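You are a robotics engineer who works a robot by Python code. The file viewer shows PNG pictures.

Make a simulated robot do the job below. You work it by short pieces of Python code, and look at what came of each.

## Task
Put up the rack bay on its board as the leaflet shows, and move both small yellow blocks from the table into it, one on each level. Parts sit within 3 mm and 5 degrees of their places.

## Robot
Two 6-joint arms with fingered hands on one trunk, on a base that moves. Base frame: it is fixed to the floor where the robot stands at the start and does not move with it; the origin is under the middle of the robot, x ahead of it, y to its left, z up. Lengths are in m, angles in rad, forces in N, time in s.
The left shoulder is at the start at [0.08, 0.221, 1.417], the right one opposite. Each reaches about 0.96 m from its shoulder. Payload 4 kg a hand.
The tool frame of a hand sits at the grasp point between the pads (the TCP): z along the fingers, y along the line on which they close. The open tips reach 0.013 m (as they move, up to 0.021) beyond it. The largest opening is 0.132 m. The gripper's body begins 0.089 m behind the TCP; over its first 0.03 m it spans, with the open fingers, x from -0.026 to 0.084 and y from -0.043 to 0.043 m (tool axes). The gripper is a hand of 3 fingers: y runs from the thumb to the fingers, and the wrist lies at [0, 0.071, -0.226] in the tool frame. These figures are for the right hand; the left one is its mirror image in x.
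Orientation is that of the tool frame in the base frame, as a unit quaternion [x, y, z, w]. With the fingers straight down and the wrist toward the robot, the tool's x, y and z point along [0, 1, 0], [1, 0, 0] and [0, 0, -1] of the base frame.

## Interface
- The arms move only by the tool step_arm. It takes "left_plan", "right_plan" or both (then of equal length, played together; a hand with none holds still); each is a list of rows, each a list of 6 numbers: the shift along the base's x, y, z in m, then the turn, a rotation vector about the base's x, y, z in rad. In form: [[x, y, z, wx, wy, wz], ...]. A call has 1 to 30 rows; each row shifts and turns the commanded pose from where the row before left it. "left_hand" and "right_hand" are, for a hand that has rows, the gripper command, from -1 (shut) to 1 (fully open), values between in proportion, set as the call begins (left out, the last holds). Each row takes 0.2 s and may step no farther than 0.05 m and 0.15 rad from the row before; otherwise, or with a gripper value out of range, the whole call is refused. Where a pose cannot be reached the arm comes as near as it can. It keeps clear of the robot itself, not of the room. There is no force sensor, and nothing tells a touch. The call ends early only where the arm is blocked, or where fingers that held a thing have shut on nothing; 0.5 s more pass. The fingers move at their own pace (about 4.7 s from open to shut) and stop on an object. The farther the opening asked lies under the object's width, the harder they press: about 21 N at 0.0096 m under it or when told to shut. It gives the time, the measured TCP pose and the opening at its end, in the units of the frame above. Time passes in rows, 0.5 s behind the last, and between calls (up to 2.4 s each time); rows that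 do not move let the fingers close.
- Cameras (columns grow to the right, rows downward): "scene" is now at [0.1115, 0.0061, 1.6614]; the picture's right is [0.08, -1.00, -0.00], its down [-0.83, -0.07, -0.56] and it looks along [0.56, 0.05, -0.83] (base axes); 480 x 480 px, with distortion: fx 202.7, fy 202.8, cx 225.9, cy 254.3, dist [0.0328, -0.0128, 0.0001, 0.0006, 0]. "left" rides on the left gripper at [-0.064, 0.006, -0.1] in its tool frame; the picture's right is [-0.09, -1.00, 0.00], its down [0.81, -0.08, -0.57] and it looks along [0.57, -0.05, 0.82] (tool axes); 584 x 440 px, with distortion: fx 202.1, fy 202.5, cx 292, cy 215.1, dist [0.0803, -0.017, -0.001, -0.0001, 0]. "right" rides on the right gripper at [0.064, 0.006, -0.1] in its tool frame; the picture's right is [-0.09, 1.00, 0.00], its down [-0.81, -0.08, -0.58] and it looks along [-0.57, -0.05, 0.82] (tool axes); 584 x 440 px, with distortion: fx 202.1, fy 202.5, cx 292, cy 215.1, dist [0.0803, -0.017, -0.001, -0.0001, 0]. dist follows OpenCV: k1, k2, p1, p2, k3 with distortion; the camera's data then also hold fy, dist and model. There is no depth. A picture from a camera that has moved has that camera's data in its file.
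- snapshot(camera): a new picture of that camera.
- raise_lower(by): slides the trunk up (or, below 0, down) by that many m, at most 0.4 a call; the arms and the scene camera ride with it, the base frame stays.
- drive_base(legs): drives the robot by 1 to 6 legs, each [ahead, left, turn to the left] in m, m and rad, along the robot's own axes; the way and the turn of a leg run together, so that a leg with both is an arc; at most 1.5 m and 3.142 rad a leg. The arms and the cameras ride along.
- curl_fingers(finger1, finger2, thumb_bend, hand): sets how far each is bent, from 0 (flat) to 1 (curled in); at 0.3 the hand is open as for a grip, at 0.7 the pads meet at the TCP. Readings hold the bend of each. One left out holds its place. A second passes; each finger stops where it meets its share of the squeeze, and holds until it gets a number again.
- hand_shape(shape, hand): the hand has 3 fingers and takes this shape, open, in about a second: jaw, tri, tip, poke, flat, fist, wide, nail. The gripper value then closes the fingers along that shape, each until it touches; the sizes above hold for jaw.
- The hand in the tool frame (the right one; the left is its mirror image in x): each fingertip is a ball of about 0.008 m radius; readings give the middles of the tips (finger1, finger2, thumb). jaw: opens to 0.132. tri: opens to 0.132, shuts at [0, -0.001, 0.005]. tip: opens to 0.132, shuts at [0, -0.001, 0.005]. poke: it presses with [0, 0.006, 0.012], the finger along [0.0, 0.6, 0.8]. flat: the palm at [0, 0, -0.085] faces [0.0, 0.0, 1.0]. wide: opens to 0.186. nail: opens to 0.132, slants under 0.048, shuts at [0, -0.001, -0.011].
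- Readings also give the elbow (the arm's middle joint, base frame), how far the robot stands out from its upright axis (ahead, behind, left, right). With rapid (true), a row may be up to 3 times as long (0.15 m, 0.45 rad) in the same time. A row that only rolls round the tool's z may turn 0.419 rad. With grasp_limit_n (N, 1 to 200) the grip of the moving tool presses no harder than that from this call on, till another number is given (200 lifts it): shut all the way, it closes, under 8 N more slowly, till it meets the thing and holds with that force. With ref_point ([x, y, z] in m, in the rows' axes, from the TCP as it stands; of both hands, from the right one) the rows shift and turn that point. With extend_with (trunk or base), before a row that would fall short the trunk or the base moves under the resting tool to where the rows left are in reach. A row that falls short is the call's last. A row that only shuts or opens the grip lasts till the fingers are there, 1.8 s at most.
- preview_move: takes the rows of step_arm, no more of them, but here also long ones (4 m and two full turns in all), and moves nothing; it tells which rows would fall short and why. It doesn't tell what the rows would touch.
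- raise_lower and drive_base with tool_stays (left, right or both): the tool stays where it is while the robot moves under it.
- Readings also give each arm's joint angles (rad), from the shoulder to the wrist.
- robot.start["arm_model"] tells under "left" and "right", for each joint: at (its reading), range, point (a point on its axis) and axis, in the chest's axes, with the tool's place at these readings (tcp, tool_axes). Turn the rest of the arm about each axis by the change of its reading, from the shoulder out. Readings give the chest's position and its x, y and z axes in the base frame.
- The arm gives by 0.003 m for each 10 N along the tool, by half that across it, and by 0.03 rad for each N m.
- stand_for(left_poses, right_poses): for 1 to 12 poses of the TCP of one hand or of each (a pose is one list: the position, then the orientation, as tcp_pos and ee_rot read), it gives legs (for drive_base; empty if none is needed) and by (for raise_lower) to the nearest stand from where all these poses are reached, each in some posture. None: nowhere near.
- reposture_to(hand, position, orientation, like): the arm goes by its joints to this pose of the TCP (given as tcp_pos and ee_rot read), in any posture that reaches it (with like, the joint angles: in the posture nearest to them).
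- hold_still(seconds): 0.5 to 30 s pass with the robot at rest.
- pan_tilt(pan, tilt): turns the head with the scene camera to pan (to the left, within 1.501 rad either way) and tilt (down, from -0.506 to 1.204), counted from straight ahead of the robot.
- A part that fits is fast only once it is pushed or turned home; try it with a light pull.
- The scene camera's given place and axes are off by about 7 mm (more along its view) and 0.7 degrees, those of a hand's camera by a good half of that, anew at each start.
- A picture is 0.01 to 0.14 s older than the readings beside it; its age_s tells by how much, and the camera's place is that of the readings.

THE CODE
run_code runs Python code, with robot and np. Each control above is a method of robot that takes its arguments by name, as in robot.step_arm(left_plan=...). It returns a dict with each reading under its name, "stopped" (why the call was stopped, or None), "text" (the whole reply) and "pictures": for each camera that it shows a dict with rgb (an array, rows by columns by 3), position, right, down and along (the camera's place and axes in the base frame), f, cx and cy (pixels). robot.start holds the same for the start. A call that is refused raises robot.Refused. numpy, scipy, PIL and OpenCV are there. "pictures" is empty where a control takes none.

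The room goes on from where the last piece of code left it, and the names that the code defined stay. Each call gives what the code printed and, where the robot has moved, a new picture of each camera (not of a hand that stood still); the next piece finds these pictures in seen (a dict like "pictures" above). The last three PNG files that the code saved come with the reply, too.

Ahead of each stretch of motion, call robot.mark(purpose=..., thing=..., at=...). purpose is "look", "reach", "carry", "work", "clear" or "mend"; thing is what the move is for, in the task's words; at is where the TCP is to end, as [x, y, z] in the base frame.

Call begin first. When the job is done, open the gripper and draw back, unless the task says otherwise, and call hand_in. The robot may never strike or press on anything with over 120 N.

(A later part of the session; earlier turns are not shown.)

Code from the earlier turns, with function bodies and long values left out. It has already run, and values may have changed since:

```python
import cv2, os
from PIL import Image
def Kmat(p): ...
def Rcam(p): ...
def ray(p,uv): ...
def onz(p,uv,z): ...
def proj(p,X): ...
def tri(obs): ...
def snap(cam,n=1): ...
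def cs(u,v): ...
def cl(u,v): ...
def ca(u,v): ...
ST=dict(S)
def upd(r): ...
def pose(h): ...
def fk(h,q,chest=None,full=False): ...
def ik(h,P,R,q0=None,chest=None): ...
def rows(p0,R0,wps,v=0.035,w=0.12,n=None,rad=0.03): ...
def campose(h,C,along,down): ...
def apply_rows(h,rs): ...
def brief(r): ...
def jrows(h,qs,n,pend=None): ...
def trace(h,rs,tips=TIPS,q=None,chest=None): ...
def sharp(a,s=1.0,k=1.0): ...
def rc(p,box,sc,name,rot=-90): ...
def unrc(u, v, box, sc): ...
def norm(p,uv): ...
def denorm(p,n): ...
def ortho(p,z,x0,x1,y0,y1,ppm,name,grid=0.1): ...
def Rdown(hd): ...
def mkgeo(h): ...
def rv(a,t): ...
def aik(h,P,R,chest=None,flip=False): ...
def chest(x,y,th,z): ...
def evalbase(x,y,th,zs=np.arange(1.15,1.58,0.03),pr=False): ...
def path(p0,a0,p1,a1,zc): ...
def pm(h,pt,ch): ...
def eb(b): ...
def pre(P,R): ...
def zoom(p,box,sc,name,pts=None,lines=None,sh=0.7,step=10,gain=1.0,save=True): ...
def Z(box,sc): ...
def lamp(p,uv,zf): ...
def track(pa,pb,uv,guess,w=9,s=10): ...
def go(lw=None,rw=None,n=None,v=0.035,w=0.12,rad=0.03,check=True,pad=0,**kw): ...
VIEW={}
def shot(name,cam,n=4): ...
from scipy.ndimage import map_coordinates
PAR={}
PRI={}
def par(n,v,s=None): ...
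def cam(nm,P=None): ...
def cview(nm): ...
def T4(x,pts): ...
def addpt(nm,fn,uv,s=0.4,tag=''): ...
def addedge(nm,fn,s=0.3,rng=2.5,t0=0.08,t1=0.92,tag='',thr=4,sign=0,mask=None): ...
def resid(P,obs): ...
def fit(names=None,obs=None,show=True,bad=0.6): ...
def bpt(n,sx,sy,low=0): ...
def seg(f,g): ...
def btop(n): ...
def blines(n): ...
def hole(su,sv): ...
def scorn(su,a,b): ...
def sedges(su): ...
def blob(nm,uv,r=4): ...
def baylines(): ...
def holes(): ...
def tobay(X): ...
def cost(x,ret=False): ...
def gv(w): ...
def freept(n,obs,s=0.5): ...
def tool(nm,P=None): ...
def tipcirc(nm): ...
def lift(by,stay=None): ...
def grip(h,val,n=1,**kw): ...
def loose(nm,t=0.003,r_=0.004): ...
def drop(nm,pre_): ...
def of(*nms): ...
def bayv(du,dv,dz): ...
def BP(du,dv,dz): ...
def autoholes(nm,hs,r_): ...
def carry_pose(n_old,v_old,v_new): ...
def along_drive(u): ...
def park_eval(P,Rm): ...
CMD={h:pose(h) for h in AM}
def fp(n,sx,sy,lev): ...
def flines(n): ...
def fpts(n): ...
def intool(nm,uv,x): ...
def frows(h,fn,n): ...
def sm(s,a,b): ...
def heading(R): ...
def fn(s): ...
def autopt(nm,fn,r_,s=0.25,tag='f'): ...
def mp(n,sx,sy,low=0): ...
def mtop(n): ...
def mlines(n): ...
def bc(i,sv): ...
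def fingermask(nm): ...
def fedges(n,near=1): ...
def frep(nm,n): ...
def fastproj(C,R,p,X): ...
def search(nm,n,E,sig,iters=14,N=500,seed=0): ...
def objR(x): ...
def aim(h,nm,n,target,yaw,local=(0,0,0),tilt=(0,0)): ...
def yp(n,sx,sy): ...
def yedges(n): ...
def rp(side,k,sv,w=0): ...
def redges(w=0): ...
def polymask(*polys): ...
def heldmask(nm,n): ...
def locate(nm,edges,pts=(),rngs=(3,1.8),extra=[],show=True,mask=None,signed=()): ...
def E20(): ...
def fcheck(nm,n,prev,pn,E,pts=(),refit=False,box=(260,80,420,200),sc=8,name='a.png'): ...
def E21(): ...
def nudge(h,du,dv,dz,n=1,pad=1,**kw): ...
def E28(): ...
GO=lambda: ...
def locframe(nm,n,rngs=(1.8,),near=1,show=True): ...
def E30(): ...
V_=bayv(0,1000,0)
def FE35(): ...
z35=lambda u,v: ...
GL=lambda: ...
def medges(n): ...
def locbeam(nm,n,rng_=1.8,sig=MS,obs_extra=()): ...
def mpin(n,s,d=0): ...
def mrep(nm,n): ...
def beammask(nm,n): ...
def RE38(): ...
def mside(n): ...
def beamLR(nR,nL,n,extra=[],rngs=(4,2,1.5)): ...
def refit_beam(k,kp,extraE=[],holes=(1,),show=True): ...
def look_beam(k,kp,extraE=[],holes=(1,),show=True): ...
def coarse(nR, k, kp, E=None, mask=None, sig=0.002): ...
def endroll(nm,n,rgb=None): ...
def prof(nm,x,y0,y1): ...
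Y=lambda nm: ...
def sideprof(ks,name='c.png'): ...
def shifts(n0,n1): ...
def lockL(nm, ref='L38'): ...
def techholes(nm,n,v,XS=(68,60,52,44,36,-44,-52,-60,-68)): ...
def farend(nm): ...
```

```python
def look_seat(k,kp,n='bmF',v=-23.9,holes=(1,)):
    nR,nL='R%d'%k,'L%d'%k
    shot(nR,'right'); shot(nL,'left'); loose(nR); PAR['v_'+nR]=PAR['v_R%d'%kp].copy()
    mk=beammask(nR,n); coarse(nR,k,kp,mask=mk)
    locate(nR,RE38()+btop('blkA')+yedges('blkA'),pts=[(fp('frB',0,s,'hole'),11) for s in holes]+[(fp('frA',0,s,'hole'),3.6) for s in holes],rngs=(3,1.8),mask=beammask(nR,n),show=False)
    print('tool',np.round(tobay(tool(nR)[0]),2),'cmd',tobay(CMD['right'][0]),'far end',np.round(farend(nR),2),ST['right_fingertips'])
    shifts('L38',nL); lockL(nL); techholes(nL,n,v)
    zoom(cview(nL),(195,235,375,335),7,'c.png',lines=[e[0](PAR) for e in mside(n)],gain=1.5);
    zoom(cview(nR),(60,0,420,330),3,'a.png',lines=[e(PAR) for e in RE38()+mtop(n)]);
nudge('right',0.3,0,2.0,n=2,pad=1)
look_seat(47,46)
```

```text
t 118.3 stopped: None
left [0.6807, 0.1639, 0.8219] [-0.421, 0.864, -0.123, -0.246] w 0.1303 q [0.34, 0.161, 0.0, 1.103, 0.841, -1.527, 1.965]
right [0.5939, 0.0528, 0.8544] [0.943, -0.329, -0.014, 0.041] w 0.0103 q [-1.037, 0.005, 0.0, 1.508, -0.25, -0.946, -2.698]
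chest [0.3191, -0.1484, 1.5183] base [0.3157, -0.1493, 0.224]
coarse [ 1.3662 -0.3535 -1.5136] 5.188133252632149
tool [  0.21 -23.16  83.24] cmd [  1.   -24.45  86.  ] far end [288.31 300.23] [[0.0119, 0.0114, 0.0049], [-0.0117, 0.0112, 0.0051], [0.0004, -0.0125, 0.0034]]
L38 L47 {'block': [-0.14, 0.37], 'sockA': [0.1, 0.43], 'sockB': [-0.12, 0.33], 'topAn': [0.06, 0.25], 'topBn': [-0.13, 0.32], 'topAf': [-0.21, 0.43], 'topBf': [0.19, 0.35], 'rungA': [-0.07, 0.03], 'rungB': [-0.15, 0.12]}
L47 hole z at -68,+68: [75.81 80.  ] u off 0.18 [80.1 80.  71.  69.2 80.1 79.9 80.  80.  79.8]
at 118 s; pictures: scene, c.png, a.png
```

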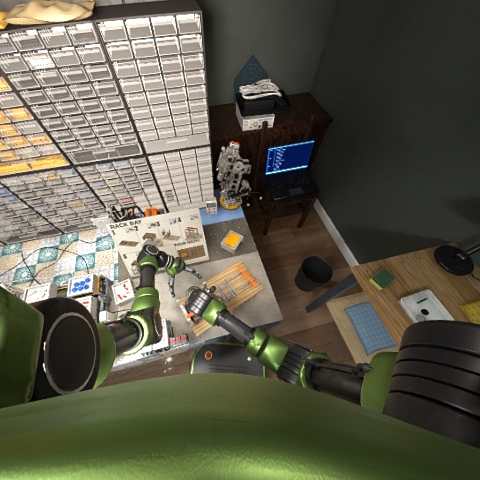

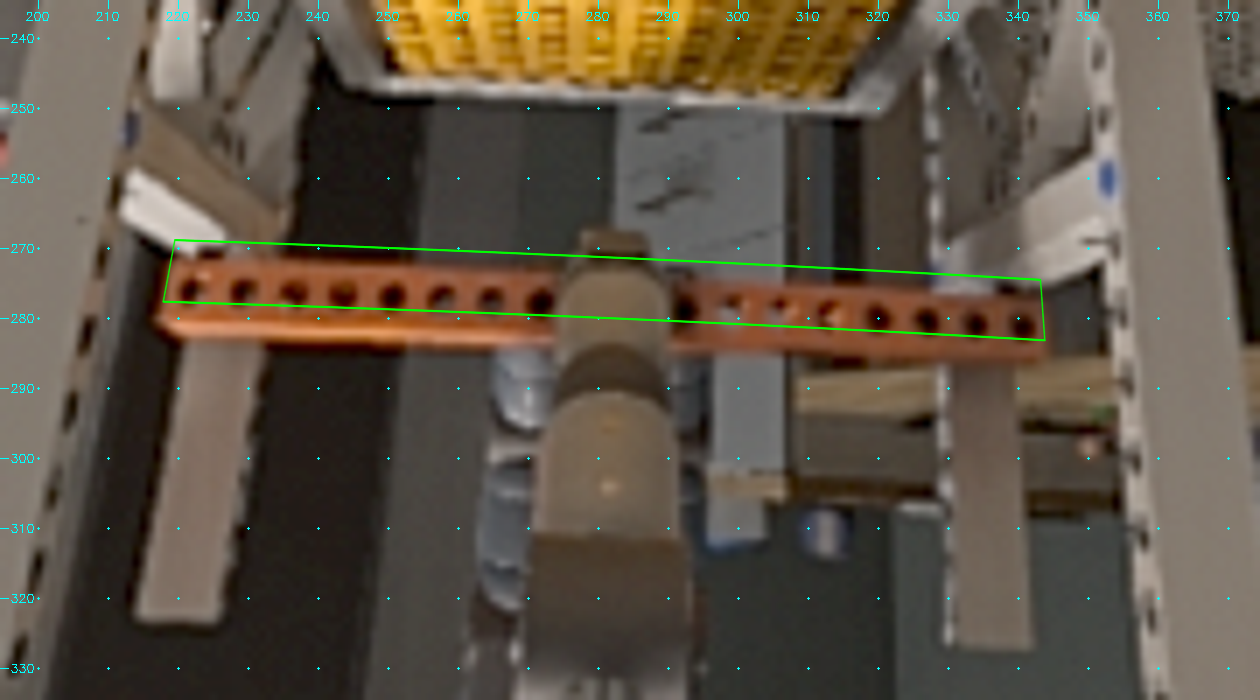

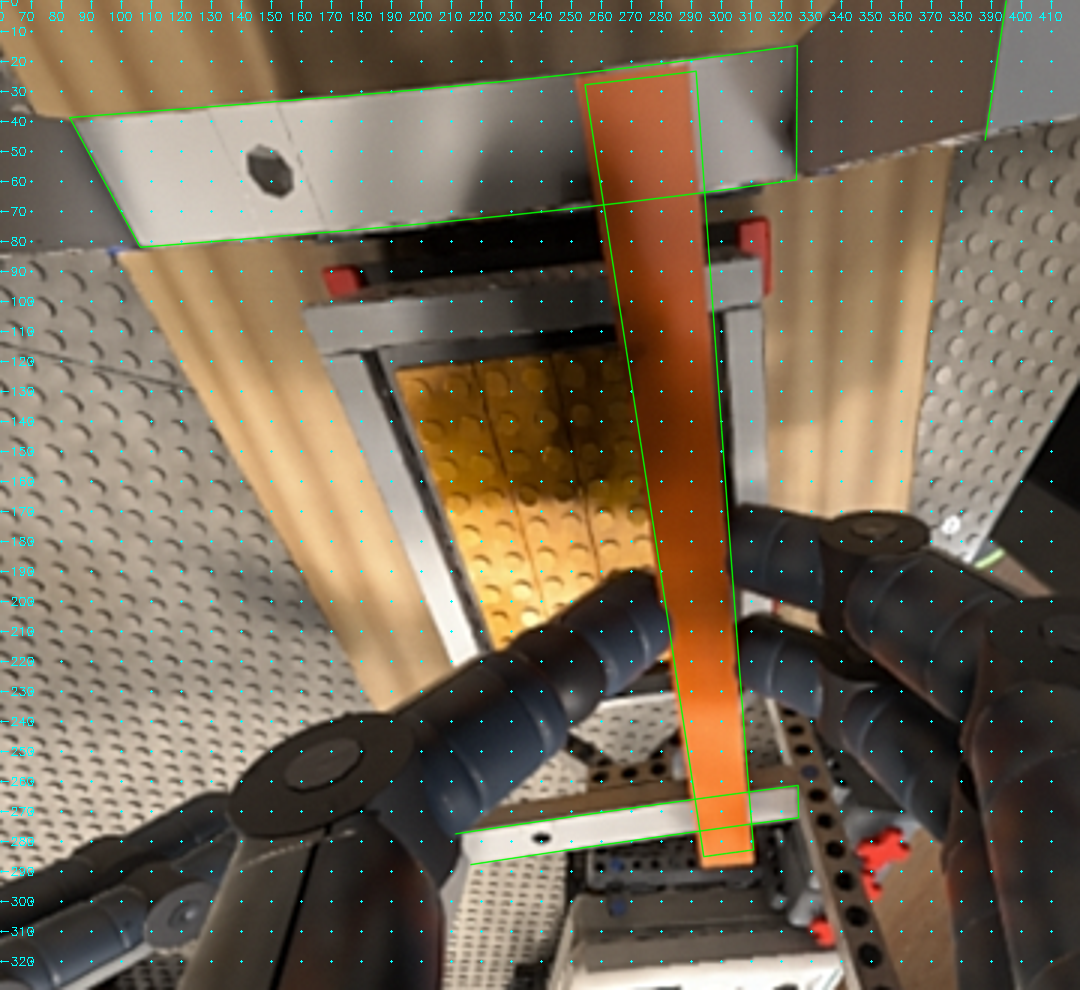

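```python
import linecache
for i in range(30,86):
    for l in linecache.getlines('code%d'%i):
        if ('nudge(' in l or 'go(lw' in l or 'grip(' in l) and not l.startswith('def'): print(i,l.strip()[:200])
for k in (22,23,24,25,26,27,31,32,33,34):
    st=VIEW['L%d'%k]['st']; print(k,np.round(tobay(st['left_tcp_pos']),1),st['left_joint angles'],st['left_gripper_width'])
```

```text
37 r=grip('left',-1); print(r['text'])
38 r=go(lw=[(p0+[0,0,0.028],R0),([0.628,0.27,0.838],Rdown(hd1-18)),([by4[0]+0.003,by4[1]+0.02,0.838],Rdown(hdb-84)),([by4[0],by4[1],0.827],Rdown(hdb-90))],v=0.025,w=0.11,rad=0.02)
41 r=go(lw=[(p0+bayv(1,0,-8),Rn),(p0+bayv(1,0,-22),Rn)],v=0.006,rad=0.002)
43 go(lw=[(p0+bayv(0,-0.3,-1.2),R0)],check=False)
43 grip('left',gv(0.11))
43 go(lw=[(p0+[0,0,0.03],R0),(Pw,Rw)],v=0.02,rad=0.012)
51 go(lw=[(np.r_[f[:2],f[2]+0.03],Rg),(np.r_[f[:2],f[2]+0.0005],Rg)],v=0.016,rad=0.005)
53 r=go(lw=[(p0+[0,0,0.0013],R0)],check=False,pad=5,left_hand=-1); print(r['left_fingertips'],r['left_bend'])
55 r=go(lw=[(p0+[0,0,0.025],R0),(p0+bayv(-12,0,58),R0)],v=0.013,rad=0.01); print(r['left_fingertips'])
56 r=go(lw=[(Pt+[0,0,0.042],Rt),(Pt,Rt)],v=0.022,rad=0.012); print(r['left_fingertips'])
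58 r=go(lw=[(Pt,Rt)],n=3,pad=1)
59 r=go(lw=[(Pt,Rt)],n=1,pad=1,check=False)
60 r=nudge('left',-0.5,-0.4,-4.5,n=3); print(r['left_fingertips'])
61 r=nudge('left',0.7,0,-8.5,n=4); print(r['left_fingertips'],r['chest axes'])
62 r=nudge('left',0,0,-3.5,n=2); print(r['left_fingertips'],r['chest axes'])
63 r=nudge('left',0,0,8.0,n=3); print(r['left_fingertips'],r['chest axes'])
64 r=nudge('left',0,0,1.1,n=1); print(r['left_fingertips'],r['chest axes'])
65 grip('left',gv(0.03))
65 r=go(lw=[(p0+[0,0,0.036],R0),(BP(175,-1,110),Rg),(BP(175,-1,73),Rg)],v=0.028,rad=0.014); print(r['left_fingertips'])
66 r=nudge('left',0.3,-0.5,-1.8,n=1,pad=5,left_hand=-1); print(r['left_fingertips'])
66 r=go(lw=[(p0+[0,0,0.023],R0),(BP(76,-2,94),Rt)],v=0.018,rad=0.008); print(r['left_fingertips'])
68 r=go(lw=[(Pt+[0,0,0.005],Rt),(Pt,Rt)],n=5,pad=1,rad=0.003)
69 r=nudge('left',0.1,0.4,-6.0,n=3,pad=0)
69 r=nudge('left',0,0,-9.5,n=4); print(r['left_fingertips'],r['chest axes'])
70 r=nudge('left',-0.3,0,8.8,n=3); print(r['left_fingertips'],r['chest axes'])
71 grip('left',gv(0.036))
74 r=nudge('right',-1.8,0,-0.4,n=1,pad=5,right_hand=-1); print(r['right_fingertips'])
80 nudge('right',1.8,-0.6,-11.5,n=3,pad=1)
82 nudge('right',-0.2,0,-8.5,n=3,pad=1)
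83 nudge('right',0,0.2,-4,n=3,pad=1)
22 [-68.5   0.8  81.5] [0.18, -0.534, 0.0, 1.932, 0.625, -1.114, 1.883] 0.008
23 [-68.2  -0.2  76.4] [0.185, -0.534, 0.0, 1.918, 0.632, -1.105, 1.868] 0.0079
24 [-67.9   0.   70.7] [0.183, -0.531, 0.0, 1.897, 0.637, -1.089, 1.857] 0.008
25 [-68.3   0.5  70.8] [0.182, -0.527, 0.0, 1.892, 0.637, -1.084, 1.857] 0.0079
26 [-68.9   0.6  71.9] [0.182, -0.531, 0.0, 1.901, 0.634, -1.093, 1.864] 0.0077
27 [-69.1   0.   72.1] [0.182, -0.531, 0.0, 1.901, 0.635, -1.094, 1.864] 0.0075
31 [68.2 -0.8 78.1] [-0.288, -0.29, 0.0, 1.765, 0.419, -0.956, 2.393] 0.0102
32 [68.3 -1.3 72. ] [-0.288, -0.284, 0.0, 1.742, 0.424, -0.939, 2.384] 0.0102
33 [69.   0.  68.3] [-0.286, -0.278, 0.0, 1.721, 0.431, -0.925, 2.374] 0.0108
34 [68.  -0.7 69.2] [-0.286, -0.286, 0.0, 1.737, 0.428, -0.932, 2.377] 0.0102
at 118 s; pictures: none, as the robot has not moved
```

```python
ks=['L4','L5','L6','L7','R4','R6','R7','R8','R11','R14','R15','R19']
Image.fromarray(np.vstack([np.hstack([cv2.resize(VIEW[k]['rgb'],(389,293)) for k in ks[i:i+3]]) for i in range(0,12,3)])).save('a.png')
p=snap('scene',10); Image.fromarray(p['rgb'][200:290,100:220]).resize((1200,900),Image.LANCZOS).save('b.png')
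```

```text
at 118 s; pictures: a.png, b.png
```

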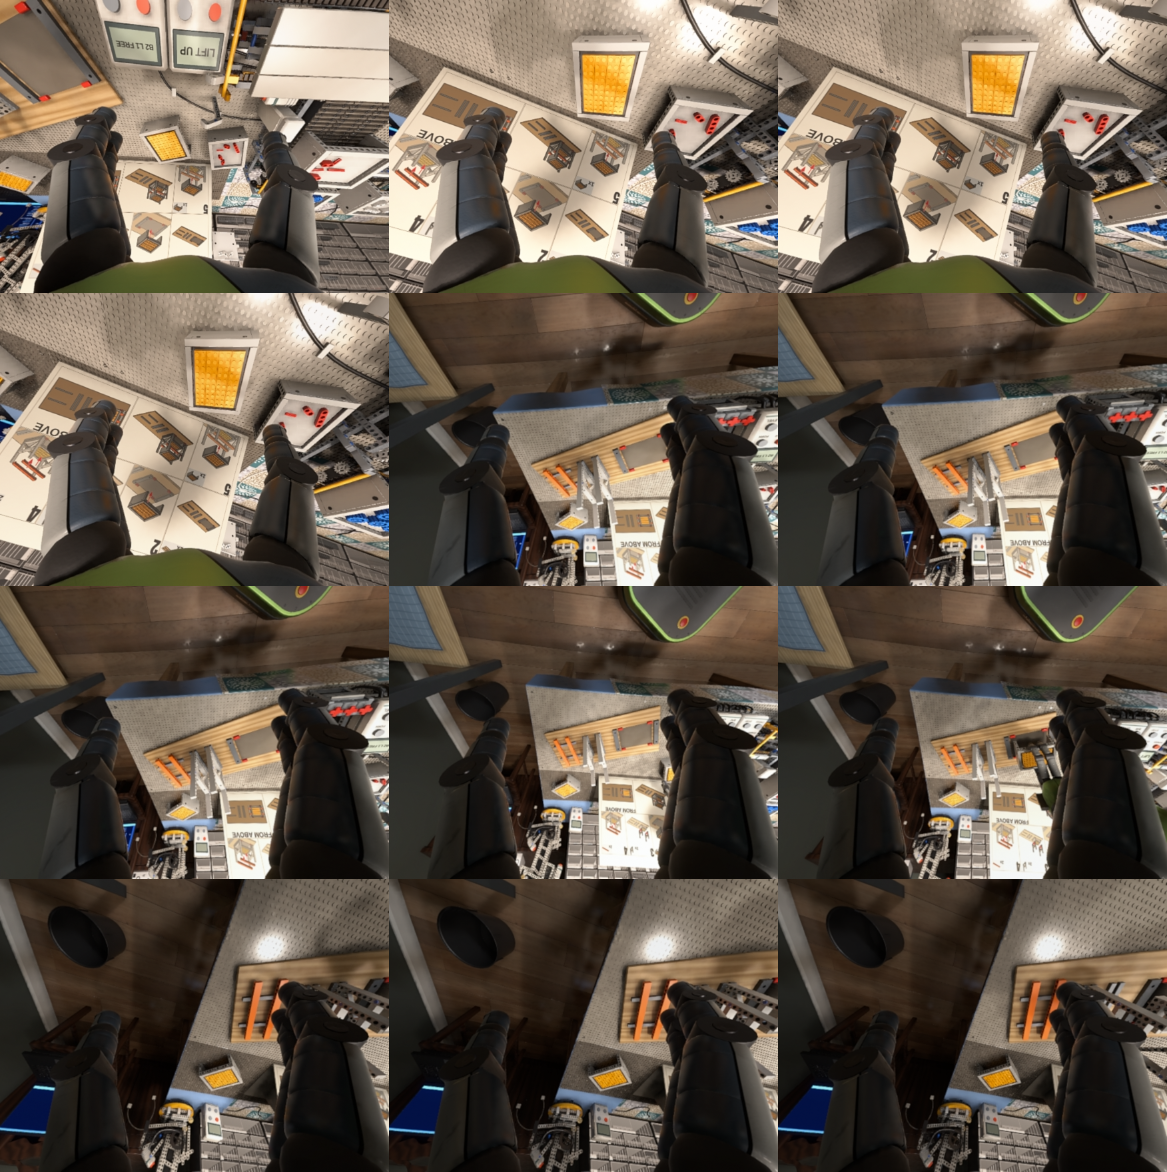

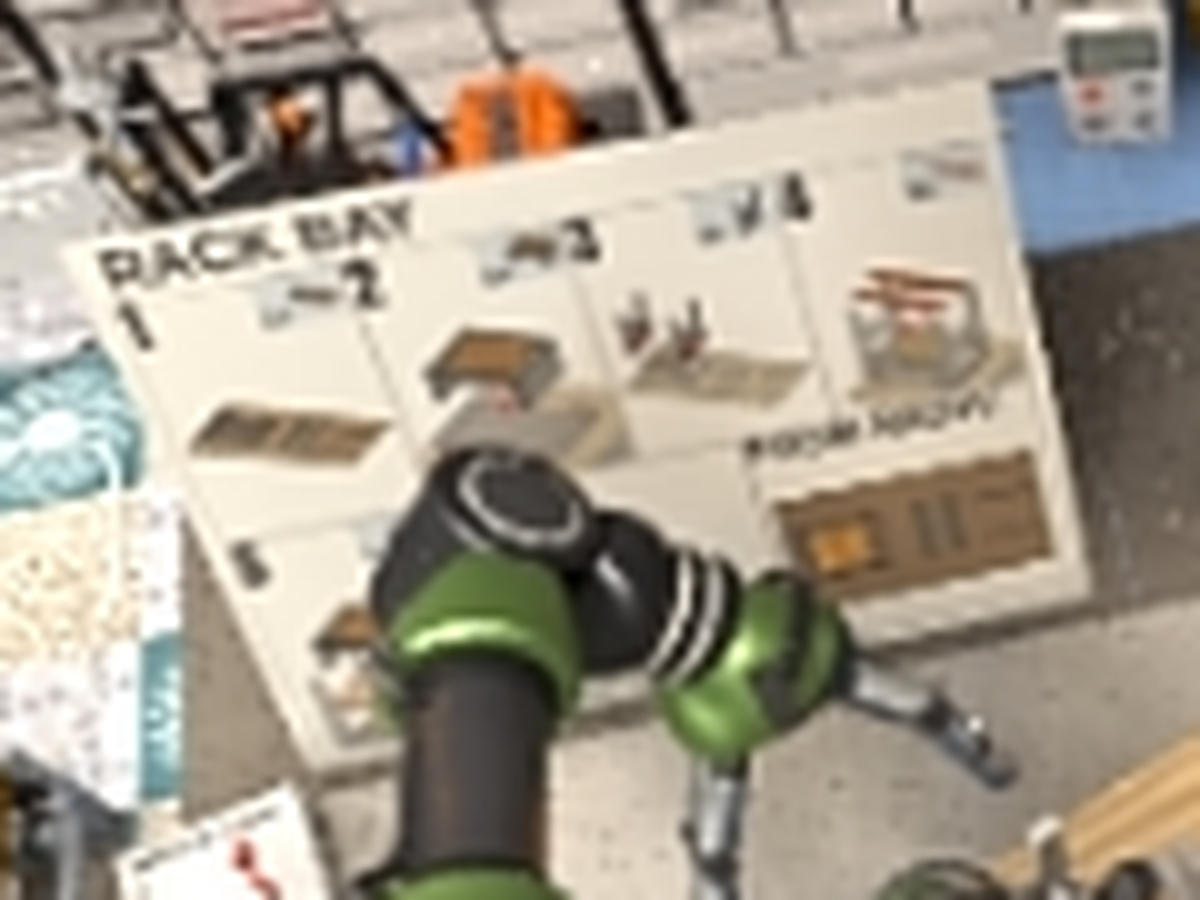

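```python
robot.mark(purpose='work',thing='orange beam (first)',at=BP(0,-24,79).tolist())
rs=[list(bayv(*d))+[0,0,0] for d in [(0,0,3.5),(0.1,-0.1,3.5),(0.1,-0.1,2),(0,0,0),(0.1,-0.1,-3),(0,0,-3),(0,0,-1.2),(0,0,0)]]
r=upd(robot.step_arm(right_plan=rs)); apply_rows('right',rs); brief(r)
look_beam(48,43); endroll('R48','m48'); lockL('L48'); techholes('L48','m48',-23.5); shifts('L38','L48'); print(farend('R48'))
```

```text
t 120.0 stopped: None
left [0.6808, 0.1638, 0.8218] [-0.421, 0.864, -0.123, -0.246] w 0.1303 q [0.34, 0.161, 0.0, 1.103, 0.841, -1.525, 1.965]
right [0.5933, 0.0528, 0.8566] [0.943, -0.329, -0.014, 0.042] w 0.0103 q [-1.038, 0.002, 0.0, 1.518, -0.25, -0.955, -2.698]
chest [0.3192, -0.1484, 1.5183] base [0.3157, -0.1493, 0.224]
coarse [ 0.6562  1.2216 -1.7648] 5.238147996200976
v_R48 [ 0.6  1.6 -1.8 -3.   1.1 -1.7] +- [0.1 0.2 0.1 1.4 0.9 0.8]
cost 92.2 bad: [('R48', 'loc2', 0.7), ('R48', 'loc4', 0.8), ('R48', 'loc5', 0.6), ('R48', 'loc11', 0.6)]
m48 [ 594.3   53.3  857.6 2479.6   -1.3   -6.5] +- [0.  0.  0.1 0.9 4.9 1.5]
cost 161.3 bad: [('L48', 'fr0', 1.0), ('L48', 'fr1', 0.7), ('L48', 'fr2', 1.2), ('L48', 'fr3', 1.0), ('L48', 'fr6', 0.7), ('L48', 'fr7', 0.8)]
m48 rel bay [  0.1272 -23.7698  88.1551] yaw 180.11 roll,pitch [-0.0721 -0.3749] in tool [ 0.267   0.0273 -2.0353]
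pin roots [[ 68.0628 -23.6211  78.1123]
 [-67.934  -23.8946  79.0021]] tool [ -0.139  -23.9237  86.1253] cmd [  1.3  -24.75  87.8 ]
R48 slope -0.0985 [-0.2406 -0.1445 -0.0512] roll 3.0 [ 0.06 -0.04 -0.09  0.12  0.1   0.01 -0.03 -0.06 -0.09 -0.06 -0.05  0.03  0.05  0.07]
L48 hole z at -68,+68: [82.74 82.89] u off -0.22 [82.7 82.5 82.8 83.2 82.6 82.8 82.9 82.9 82.8]
L38 L48 {'block': [-0.19, 0.47], 'sockA': [0.07, 0.52], 'sockB': [-0.16, 0.36], 'topAn': [0.03, 0.26], 'topBn': [-0.55, 0.25], 'topAf': [-0.05, 0.1], 'topBf': [0.24, 0.19], 'rungA': [-0.08, 0.15], 'rungB': [-0.33, 0.24]}
(np.float64(288.28266006233116), np.float64(299.58571907612185))
at 120 s; pictures: scene, a.png, b.png, c.png
```

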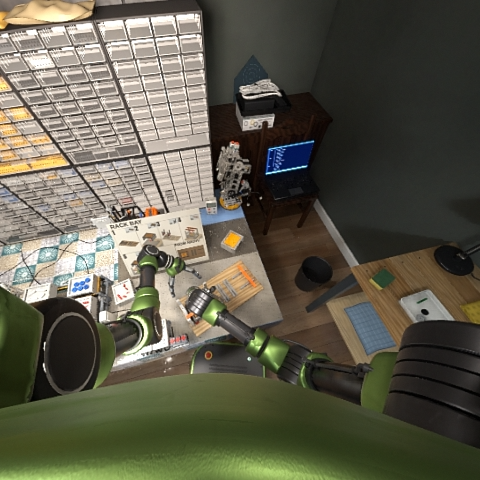

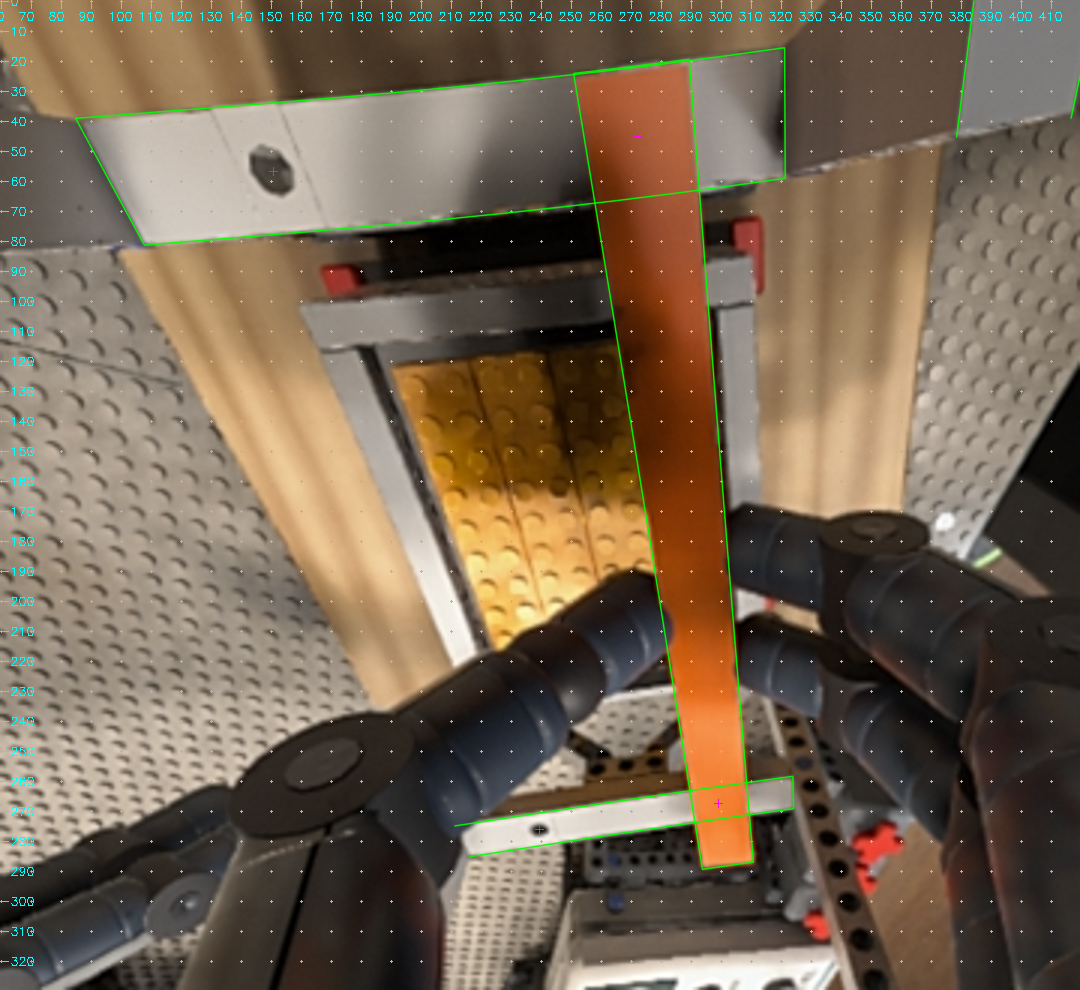

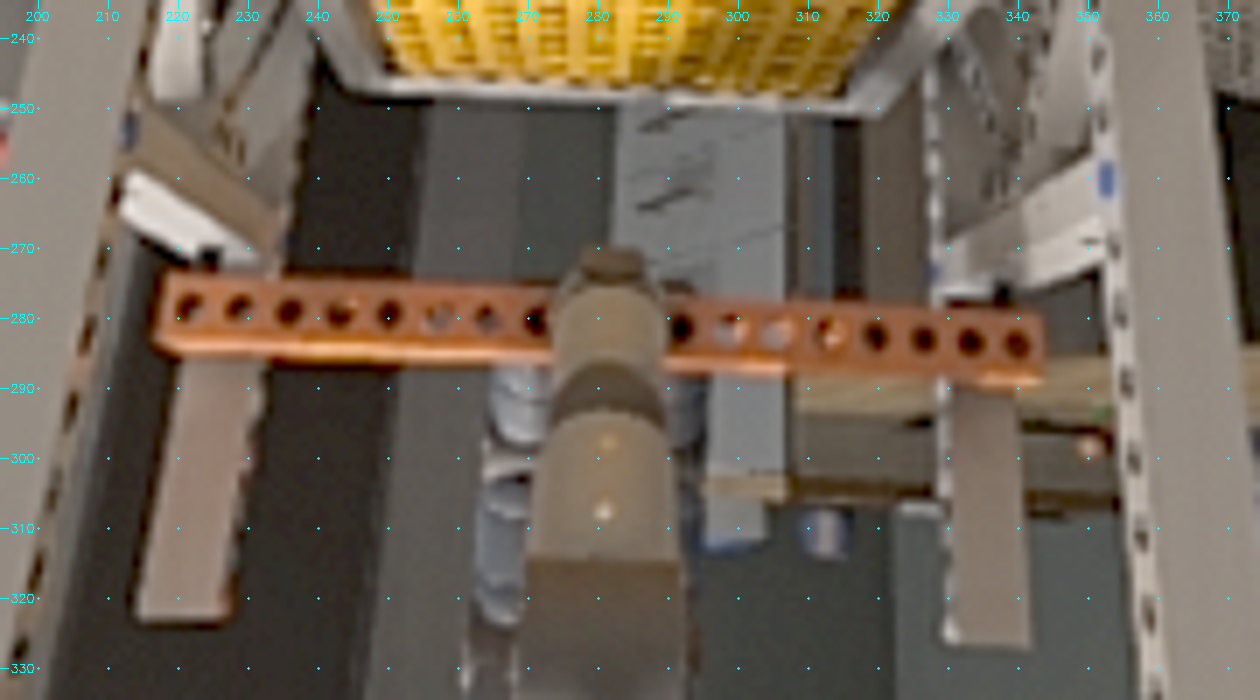

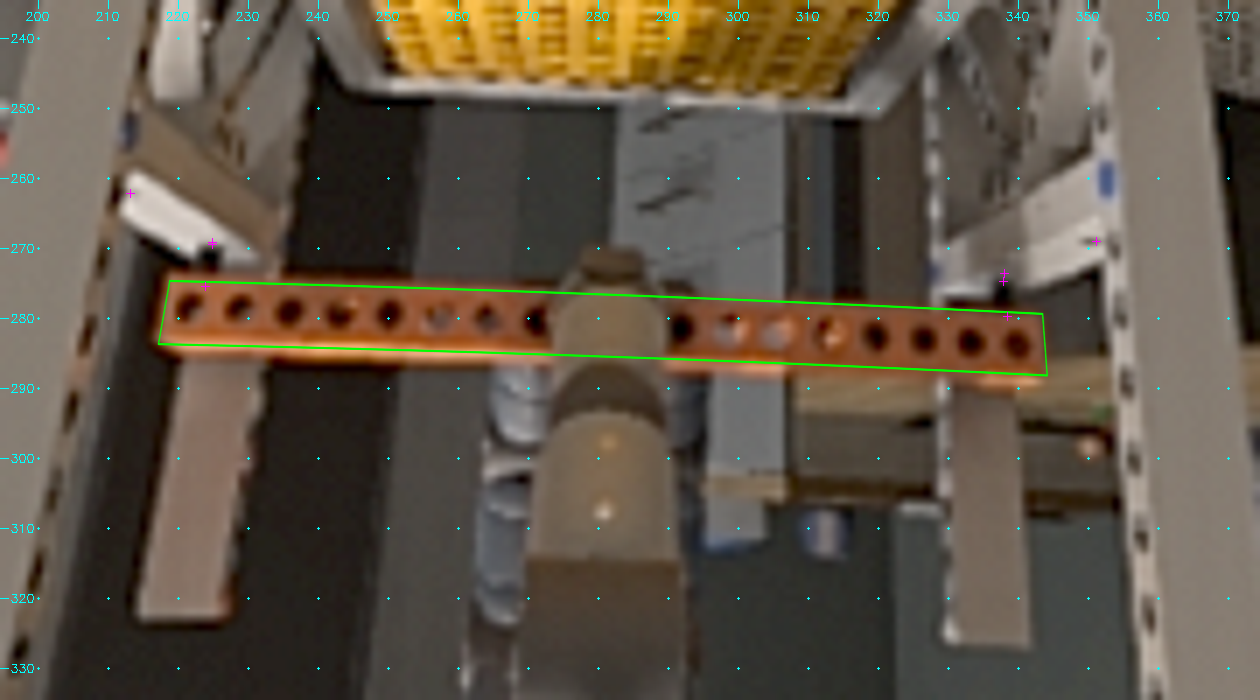

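```python
lockL('L42'); techholes('L42','m42',-23.5)
def beamz(nm,v,z0,n='bmT'):
    shot(nm,'left'); lockL(nm); best=None; p=cview(nm); g=cv2.GaussianBlur(VIEW[nm]['rgb'].astype(np.float32),(0,0),0.6); g=g[...,0]-g[...,2]
    U=np.array([-68,-60,-52,-44,-36,36,44,52,60,68.]); res=[]
    for s in (slice(0,5),slice(5,10)):
        zs=np.arange(z0-7,z0+7,0.1); sc_=[]
        for z_ in zs:
            f=lambda du,dz:map_coordinates(g,proj(p,np.array([BP(u+du,v+6.4,z_+dz) for u in U[s]]))[:,::-1].T,order=1).mean()
            sc_.append((f(0,3.5)+f(0,-3.5)+f(4,0)+f(4,3)+f(4,-3))/5-f(0,0))
        res.append(zs[np.argmax(sc_)])
    par(n,np.r_[BP(-0.14,v,np.mean(res)+4.8),PAR['bay'][3]+np.pi+0.002,0,(res[1]-res[0])/104],[.001]*3+[.01]*3); techholes(nm,n,v); print('ends',res); return res
p0,R0=CMD['right']
go(rw=[(p0+bayv(0,0.4,-0.3),R0),(p0+bayv(-0.2,0.35,-3.3),R0)],n=3,pad=0,rad=0.0002,check=False)
res=beamz('L49',-23.7,80); shifts('L38','L49')
if max(res)<81.3:
    nudge('right',-0.2,0,-14.5,n=5,pad=3)
    look_seat(50,45)
```

```text
L42 hole z at -68,+68: [85.2  85.28] u off -0.47 [85.3 85.2 85.3 85.1 85.2 85.1 85.2 85.9 84.9]
t 121.3 stopped: None
left [0.6807, 0.1639, 0.8218] [-0.421, 0.864, -0.123, -0.246] w 0.1303 q [0.34, 0.161, 0.0, 1.103, 0.841, -1.525, 1.965]
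right [0.5933, 0.0528, 0.8537] [0.943, -0.329, -0.014, 0.041] w 0.0102 q [-1.038, 0.003, 0.0, 1.51, -0.251, -0.944, -2.695]
chest [0.3191, -0.1483, 1.5183] base [0.3157, -0.1493, 0.224]
L49 hole z at -68,+68: [77.55 82.47] u off -0.17 [76.9 78.  78.3 78.7 78.9 81.3 82.5 82.  82.1]
ends [np.float64(78.79999999999967), np.float64(82.39999999999947)]
L38 L49 {'block': [-0.09, 0.51], 'sockA': [0.05, 0.56], 'sockB': [-0.15, 0.45], 'topAn': [0.18, 0.38], 'topBn': [-0.37, 0.33], 'topAf': [0.07, 0.12], 'topBf': [0.23, 0.16], 'rungA': [0.06, 0.16], 'rungB': [-0.25, 0.22]}
at 121 s; pictures: scene
```

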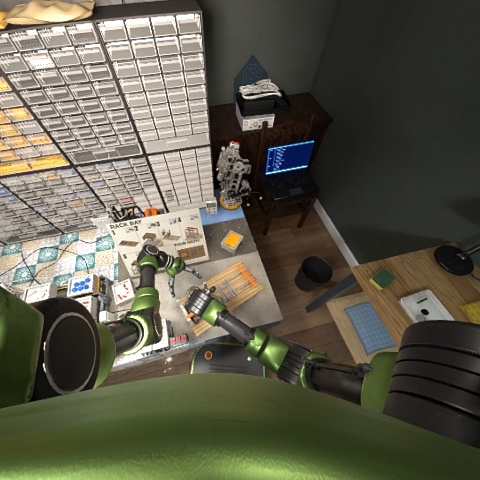

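```python
def locR(nR,prev,n,holes=(1,)):
    loose(nR); PAR['v_'+nR]=PAR['v_'+prev].copy(); coarse(nR,0,0,mask=beammask(nR,n))
    locate(nR,RE38()+btop('blkA')+yedges('blkA'),pts=[(fp('frB',0,s,'hole'),11) for s in holes]+[(fp('frA',0,s,'hole'),3.6) for s in holes],rngs=(3,1.8),mask=beammask(nR,n),show=False)
    print('tool',np.round(tobay(tool(nR)[0]),2),'cmd',tobay(CMD['right'][0]))
def fitbeamR(nR,n,src='bmT',roll=0.0):
    x=PAR[src].copy(); x[4]=roll; PAR[n]=x.copy()
    for rg_ in (3,2,1.5):
        drop(nR,'fr')
        for i,(e,a,b_) in enumerate(medges(n)): addedge(nR,e,tag='fr%d'%i,rng=rg_ if i>1 else min(rg_,2),t0=a,t1=b_)
        PRI[n]=(x,np.array([.003,.003,.0001,.05,.002,.002])); fit(names=[n],obs=[o for o in of(nR) if o[5].startswith('fr')],show=rg_==1.5)
    mrep(nR,n); print('tips',tobay([mpin(n,s,.006)(PAR) for s in (-1,1)]))
shot('R49','right'); locR('R49','R48','bmT'); fitbeamR('R49','m49',roll=0.04); endroll('R49','m49'); print(ST['right_fingertips'])
zoom(cview('L49'),(195,235,375,335),7,'c.png',gain=1.6);
zoom(cview('R49'),(60,0,420,330),3,'a.png',pts=[fp(n_,0,s,'hole')(PAR) for n_ in('frA','frB') for s in (-1,1)],lines=[e(PAR) for e in RE38()+mtop('m49')]);
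```

```text
coarse [ 2.3846  0.3329 -1.5412] 5.219085868009189
tool [ -0.14 -23.75  83.23] cmd [  1.1 -24.4  84.5]
m49 [ 594.6   53.5  854.9 2479.2   40.1   29.9] +- [0.  0.  0.1 0.9 2.  1.6]
cost 39.3 bad: []
m49 rel bay [  0.1944 -23.4594  85.5053] yaw 180.09 roll,pitch [2.2964 1.7145] in tool [ 0.3302 -0.0885 -2.29  ]
pin roots [[ 68.4515 -23.6923  77.9533]
 [-67.4873 -23.9945  73.8852]] tool [ -0.1354 -23.7459  83.2315] cmd [  1.1 -24.4  84.5]
tips [[ 68.6314 -23.9324  71.9608]
 [-67.3074 -24.2346  67.8927]]
R49 slope -0.0936 [-0.2369 -0.1411 -0.0479] roll 3.1 [ 0.22  0.1  -0.2  -0.19 -0.1   0.01  0.06  0.09  0.   -0.05 -0.02  0.05  0.06 -0.03]
[[0.0119, 0.0114, 0.0049], [-0.0117, 0.0112, 0.0051], [-0.0002, -0.0128, 0.0026]]
at 121 s; pictures: c.png, a.png
```

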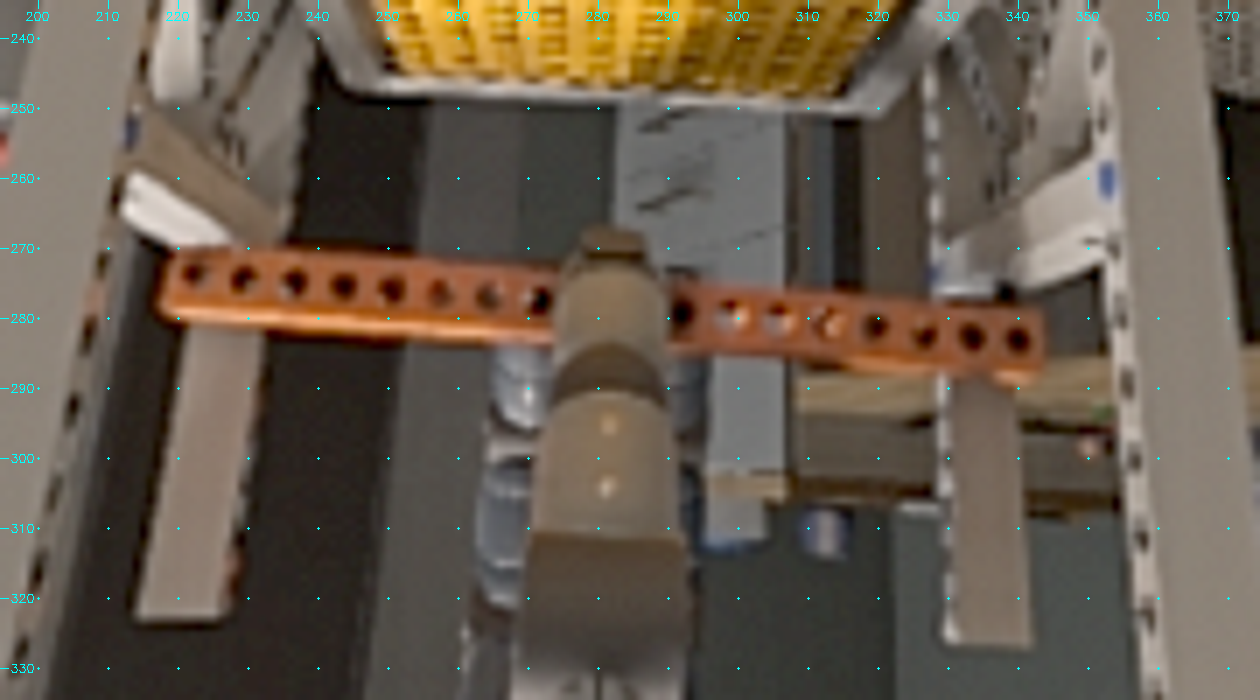

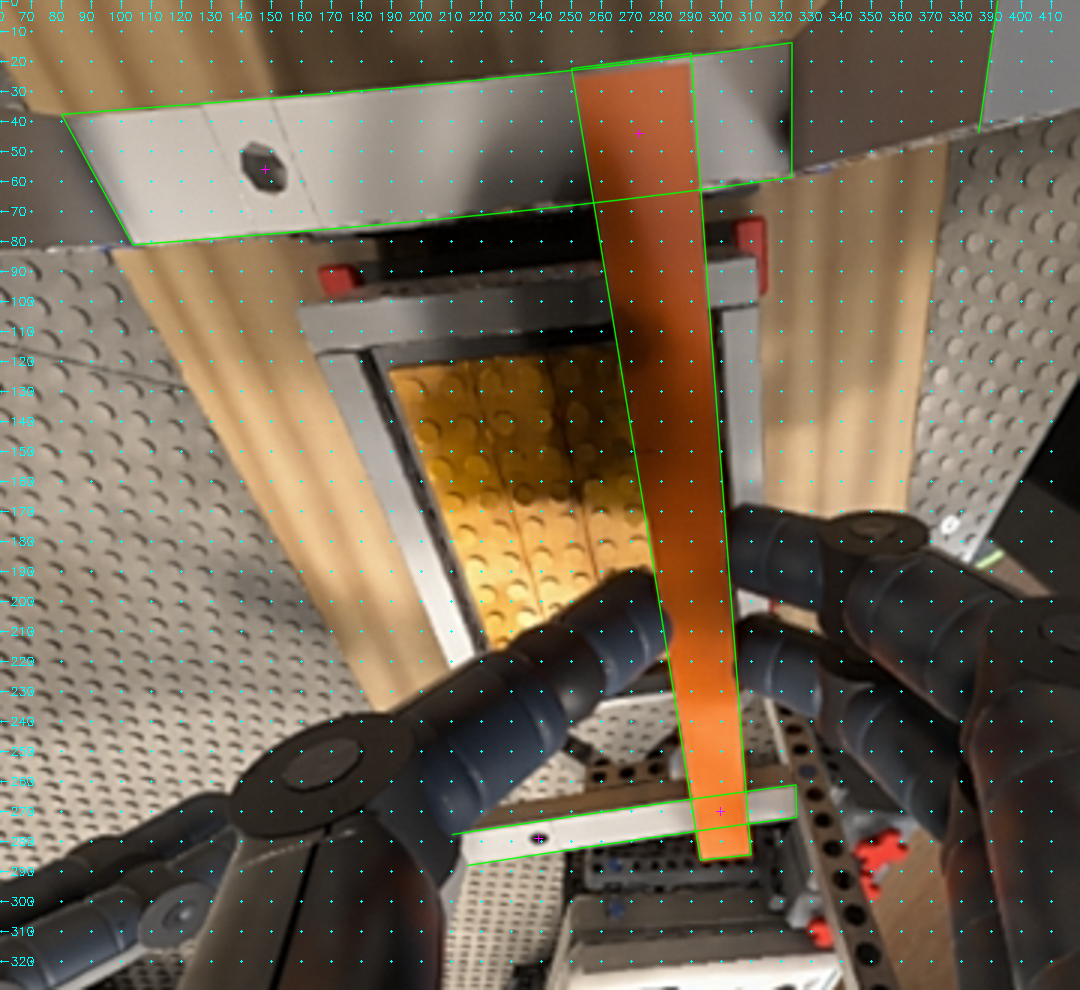

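```python
nudge('right',-0.5,0.5,0,n=2,pad=0)
res=beamz('L50',-23.7,80); shifts('L38','L50')
if max(res)<81.3:
    nudge('right',0.1,-0.3,-14.5,n=5,pad=3)
    look_seat(51,45)
else:
    shot('R50','right'); locR('R50','R49','bmT'); fitbeamR('R50','m50',roll=0.04)
    zoom(cview('L50'),(195,235,375,335),7,'c.png',gain=1.6);
    zoom(cview('R50'),(60,0,420,330),3,'a.png',pts=[fp(n_,0,s,'hole')(PAR) for n_ in('frA','frB') for s in (-1,1)],lines=[e(PAR) for e in RE38()+mtop('m50')]);
```

```text
t 122.0 stopped: None
left [0.6809, 0.1639, 0.8217] [-0.421, 0.864, -0.123, -0.246] w 0.1303 q [0.34, 0.161, 0.0, 1.103, 0.841, -1.525, 1.965]
right [0.5929, 0.053, 0.8533] [0.943, -0.329, -0.014, 0.041] w 0.0099 q [-1.04, 0.003, 0.0, 1.508, -0.253, -0.944, -2.693]
chest [0.3194, -0.1482, 1.5183] base [0.3157, -0.1493, 0.224]
L50 hole z at -68,+68: [77.11 82.37] u off -0.5 [76.5 77.3 77.9 78.2 78.8 81.3 81.7 82.1 82.2]
ends [np.float64(78.3999999999997), np.float64(82.09999999999948)]
L38 L50 {'block': [-0.18, 0.52], 'sockA': [-0.03, 0.62], 'sockB': [-0.25, 0.52], 'topAn': [0.08, 0.37], 'topBn': [-0.67, 0.32], 'topAf': [-0.1, 0.11], 'topBf': [0.18, 0.23], 'rungA': [-0.03, 0.3], 'rungB': [-0.38, 0.31]}
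coarse [ 2.5272  0.2418 -1.6205] 5.209054574079283
tool [ -0.47 -23.92  83.03] cmd [  0.6 -23.9  84.5]
m50 [ 594.5   53.5  854.6 2479.3   40.1   30.6] +- [0.  0.  0.1 0.9 2.  1.6]
cost 42.0 bad: []
m50 rel bay [  0.1543 -23.5468  85.1773] yaw 180.10 roll,pitch [2.296  1.7535] in tool [ 0.6212 -0.1856 -2.1749]
pin roots [[ 68.4166 -23.776   77.6717]
 [-67.5194 -24.0855  73.5112]] tool [ -0.4659 -23.9191  83.0262] cmd [  0.6 -23.9  84.5]
tips [[ 68.6006 -24.016   71.6793]
 [-67.3354 -24.3256  67.5188]]
at 122 s; pictures: scene, c.png, a.png
```

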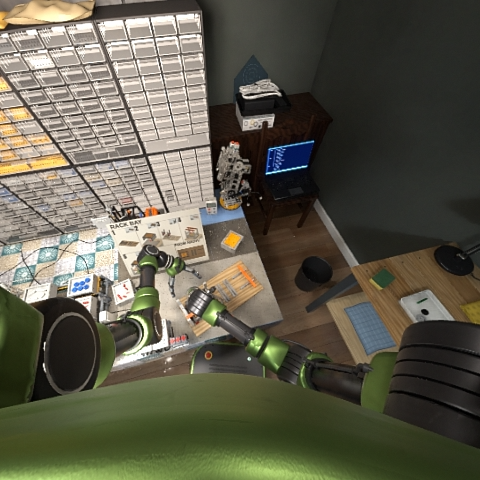

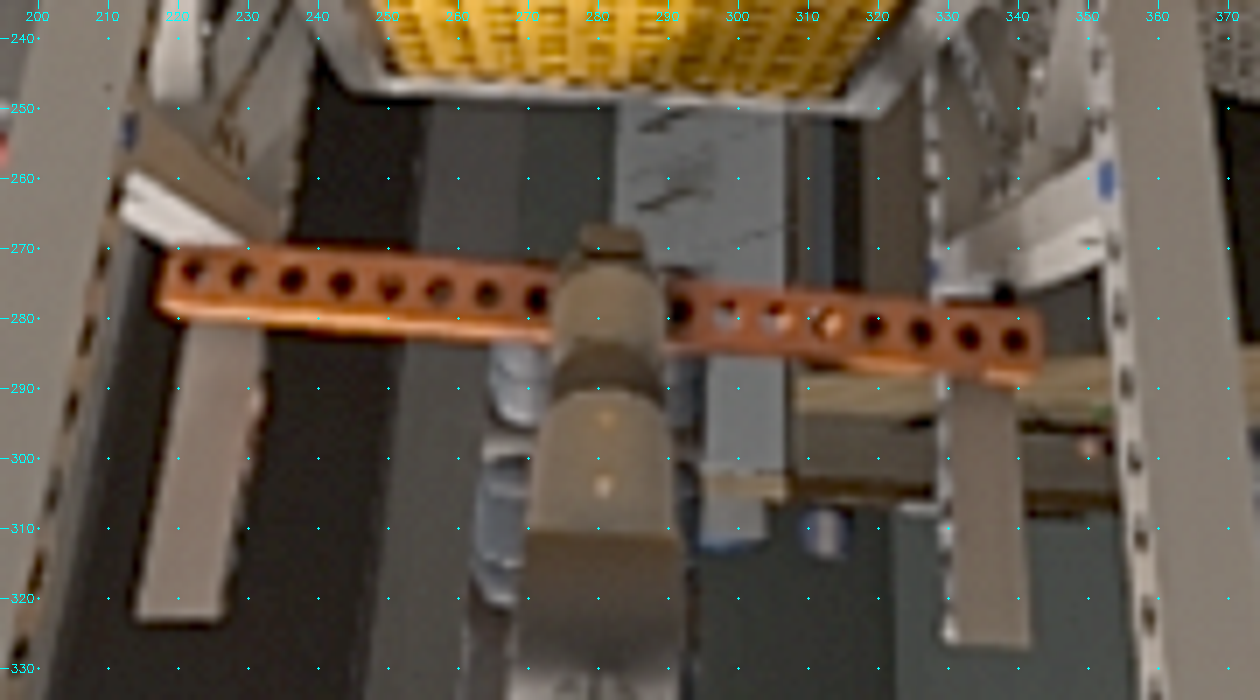

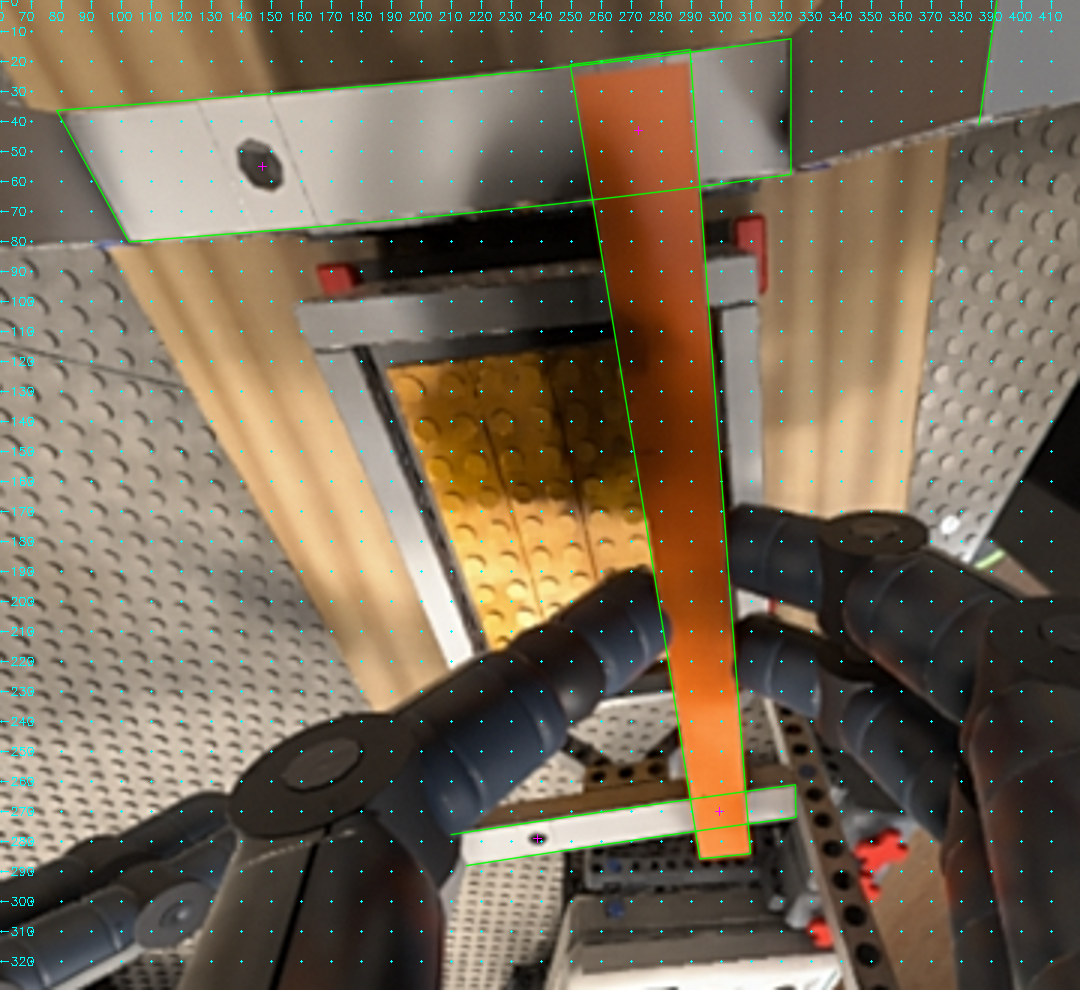

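```python
p0,R0=CMD['right']
go(rw=[(p0+bayv(0.1,0.5,-0.2),R0),(p0+bayv(0.1,0.6,-1.8),R0)],n=3,pad=0,rad=0.0002,check=False)
res=beamz('L51',-23.7,80); shifts('L38','L51')
shot('R51','right'); locR('R51','R50','bmT'); fitbeamR('R51','m51',roll=0.04)
zoom(cview('L51'),(195,235,375,335),7,'c.png',gain=1.6);
zoom(cview('R51'),(60,0,420,330),3,'a.png',pts=[fp(n_,0,s,'hole')(PAR) for n_ in('frA','frB') for s in (-1,1)],lines=[e(PAR) for e in RE38()+mtop('m51')]);
```

```text
t 123.2 stopped: None
left [0.6807, 0.1637, 0.8218] [-0.421, 0.864, -0.123, -0.246] w 0.1303 q [0.34, 0.161, 0.0, 1.101, 0.841, -1.525, 1.965]
right [0.5917, 0.0539, 0.8519] [0.943, -0.329, -0.014, 0.041] w 0.0099 q [-1.038, 0.007, 0.0, 1.497, -0.251, -0.939, -2.693]
chest [0.319, -0.1486, 1.5183] base [0.3157, -0.1493, 0.224]
L51 hole z at -68,+68: [76.27 87.63] u off -1.47 [77.2 77.4 77.4 77.9 77.5 86.3 86.1 87.  86.8]
ends [np.float64(77.99999999999972), np.float64(86.19999999999925)]
L38 L51 {'block': [-0.25, 0.39], 'sockA': [-0.06, 0.39], 'sockB': [-0.19, 0.33], 'topAn': [-0.68, -0.41], 'topBn': [-1.65, 0.36], 'topAf': [-1.34, 0.24], 'topBf': [-0.7, 0.79], 'rungA': [-1.02, 0.18], 'rungB': [-0.8, 0.14]}
coarse [ 1.6915  0.1262 -1.1946] 5.155238867492046
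tool [ -0.32 -23.35  80.59] cmd [  0.7 -23.3  82.7]
m51 [ 594.1   54.   856.3 2473.2   40.    79.8] +- [0.  0.  0.1 0.9 2.  2. ]
cost 26.8 bad: [('R51', 'fr2', 0.6)]
m51 rel bay [ -0.5019 -23.3431  86.9165] yaw 179.75 roll,pitch [2.2908 4.5711] in tool [-0.1987  0.514  -6.3051]
pin roots [[ 68.0447 -23.9194  82.7746]
 [-67.5224 -23.54    71.9387]] tool [ -0.3165 -23.3548  80.5901] cmd [  0.7 -23.3  82.7]
tips [[ 68.5217 -24.161   76.7984]
 [-67.0454 -23.7817  65.9626]]
at 123 s; pictures: scene, c.png, a.png
```

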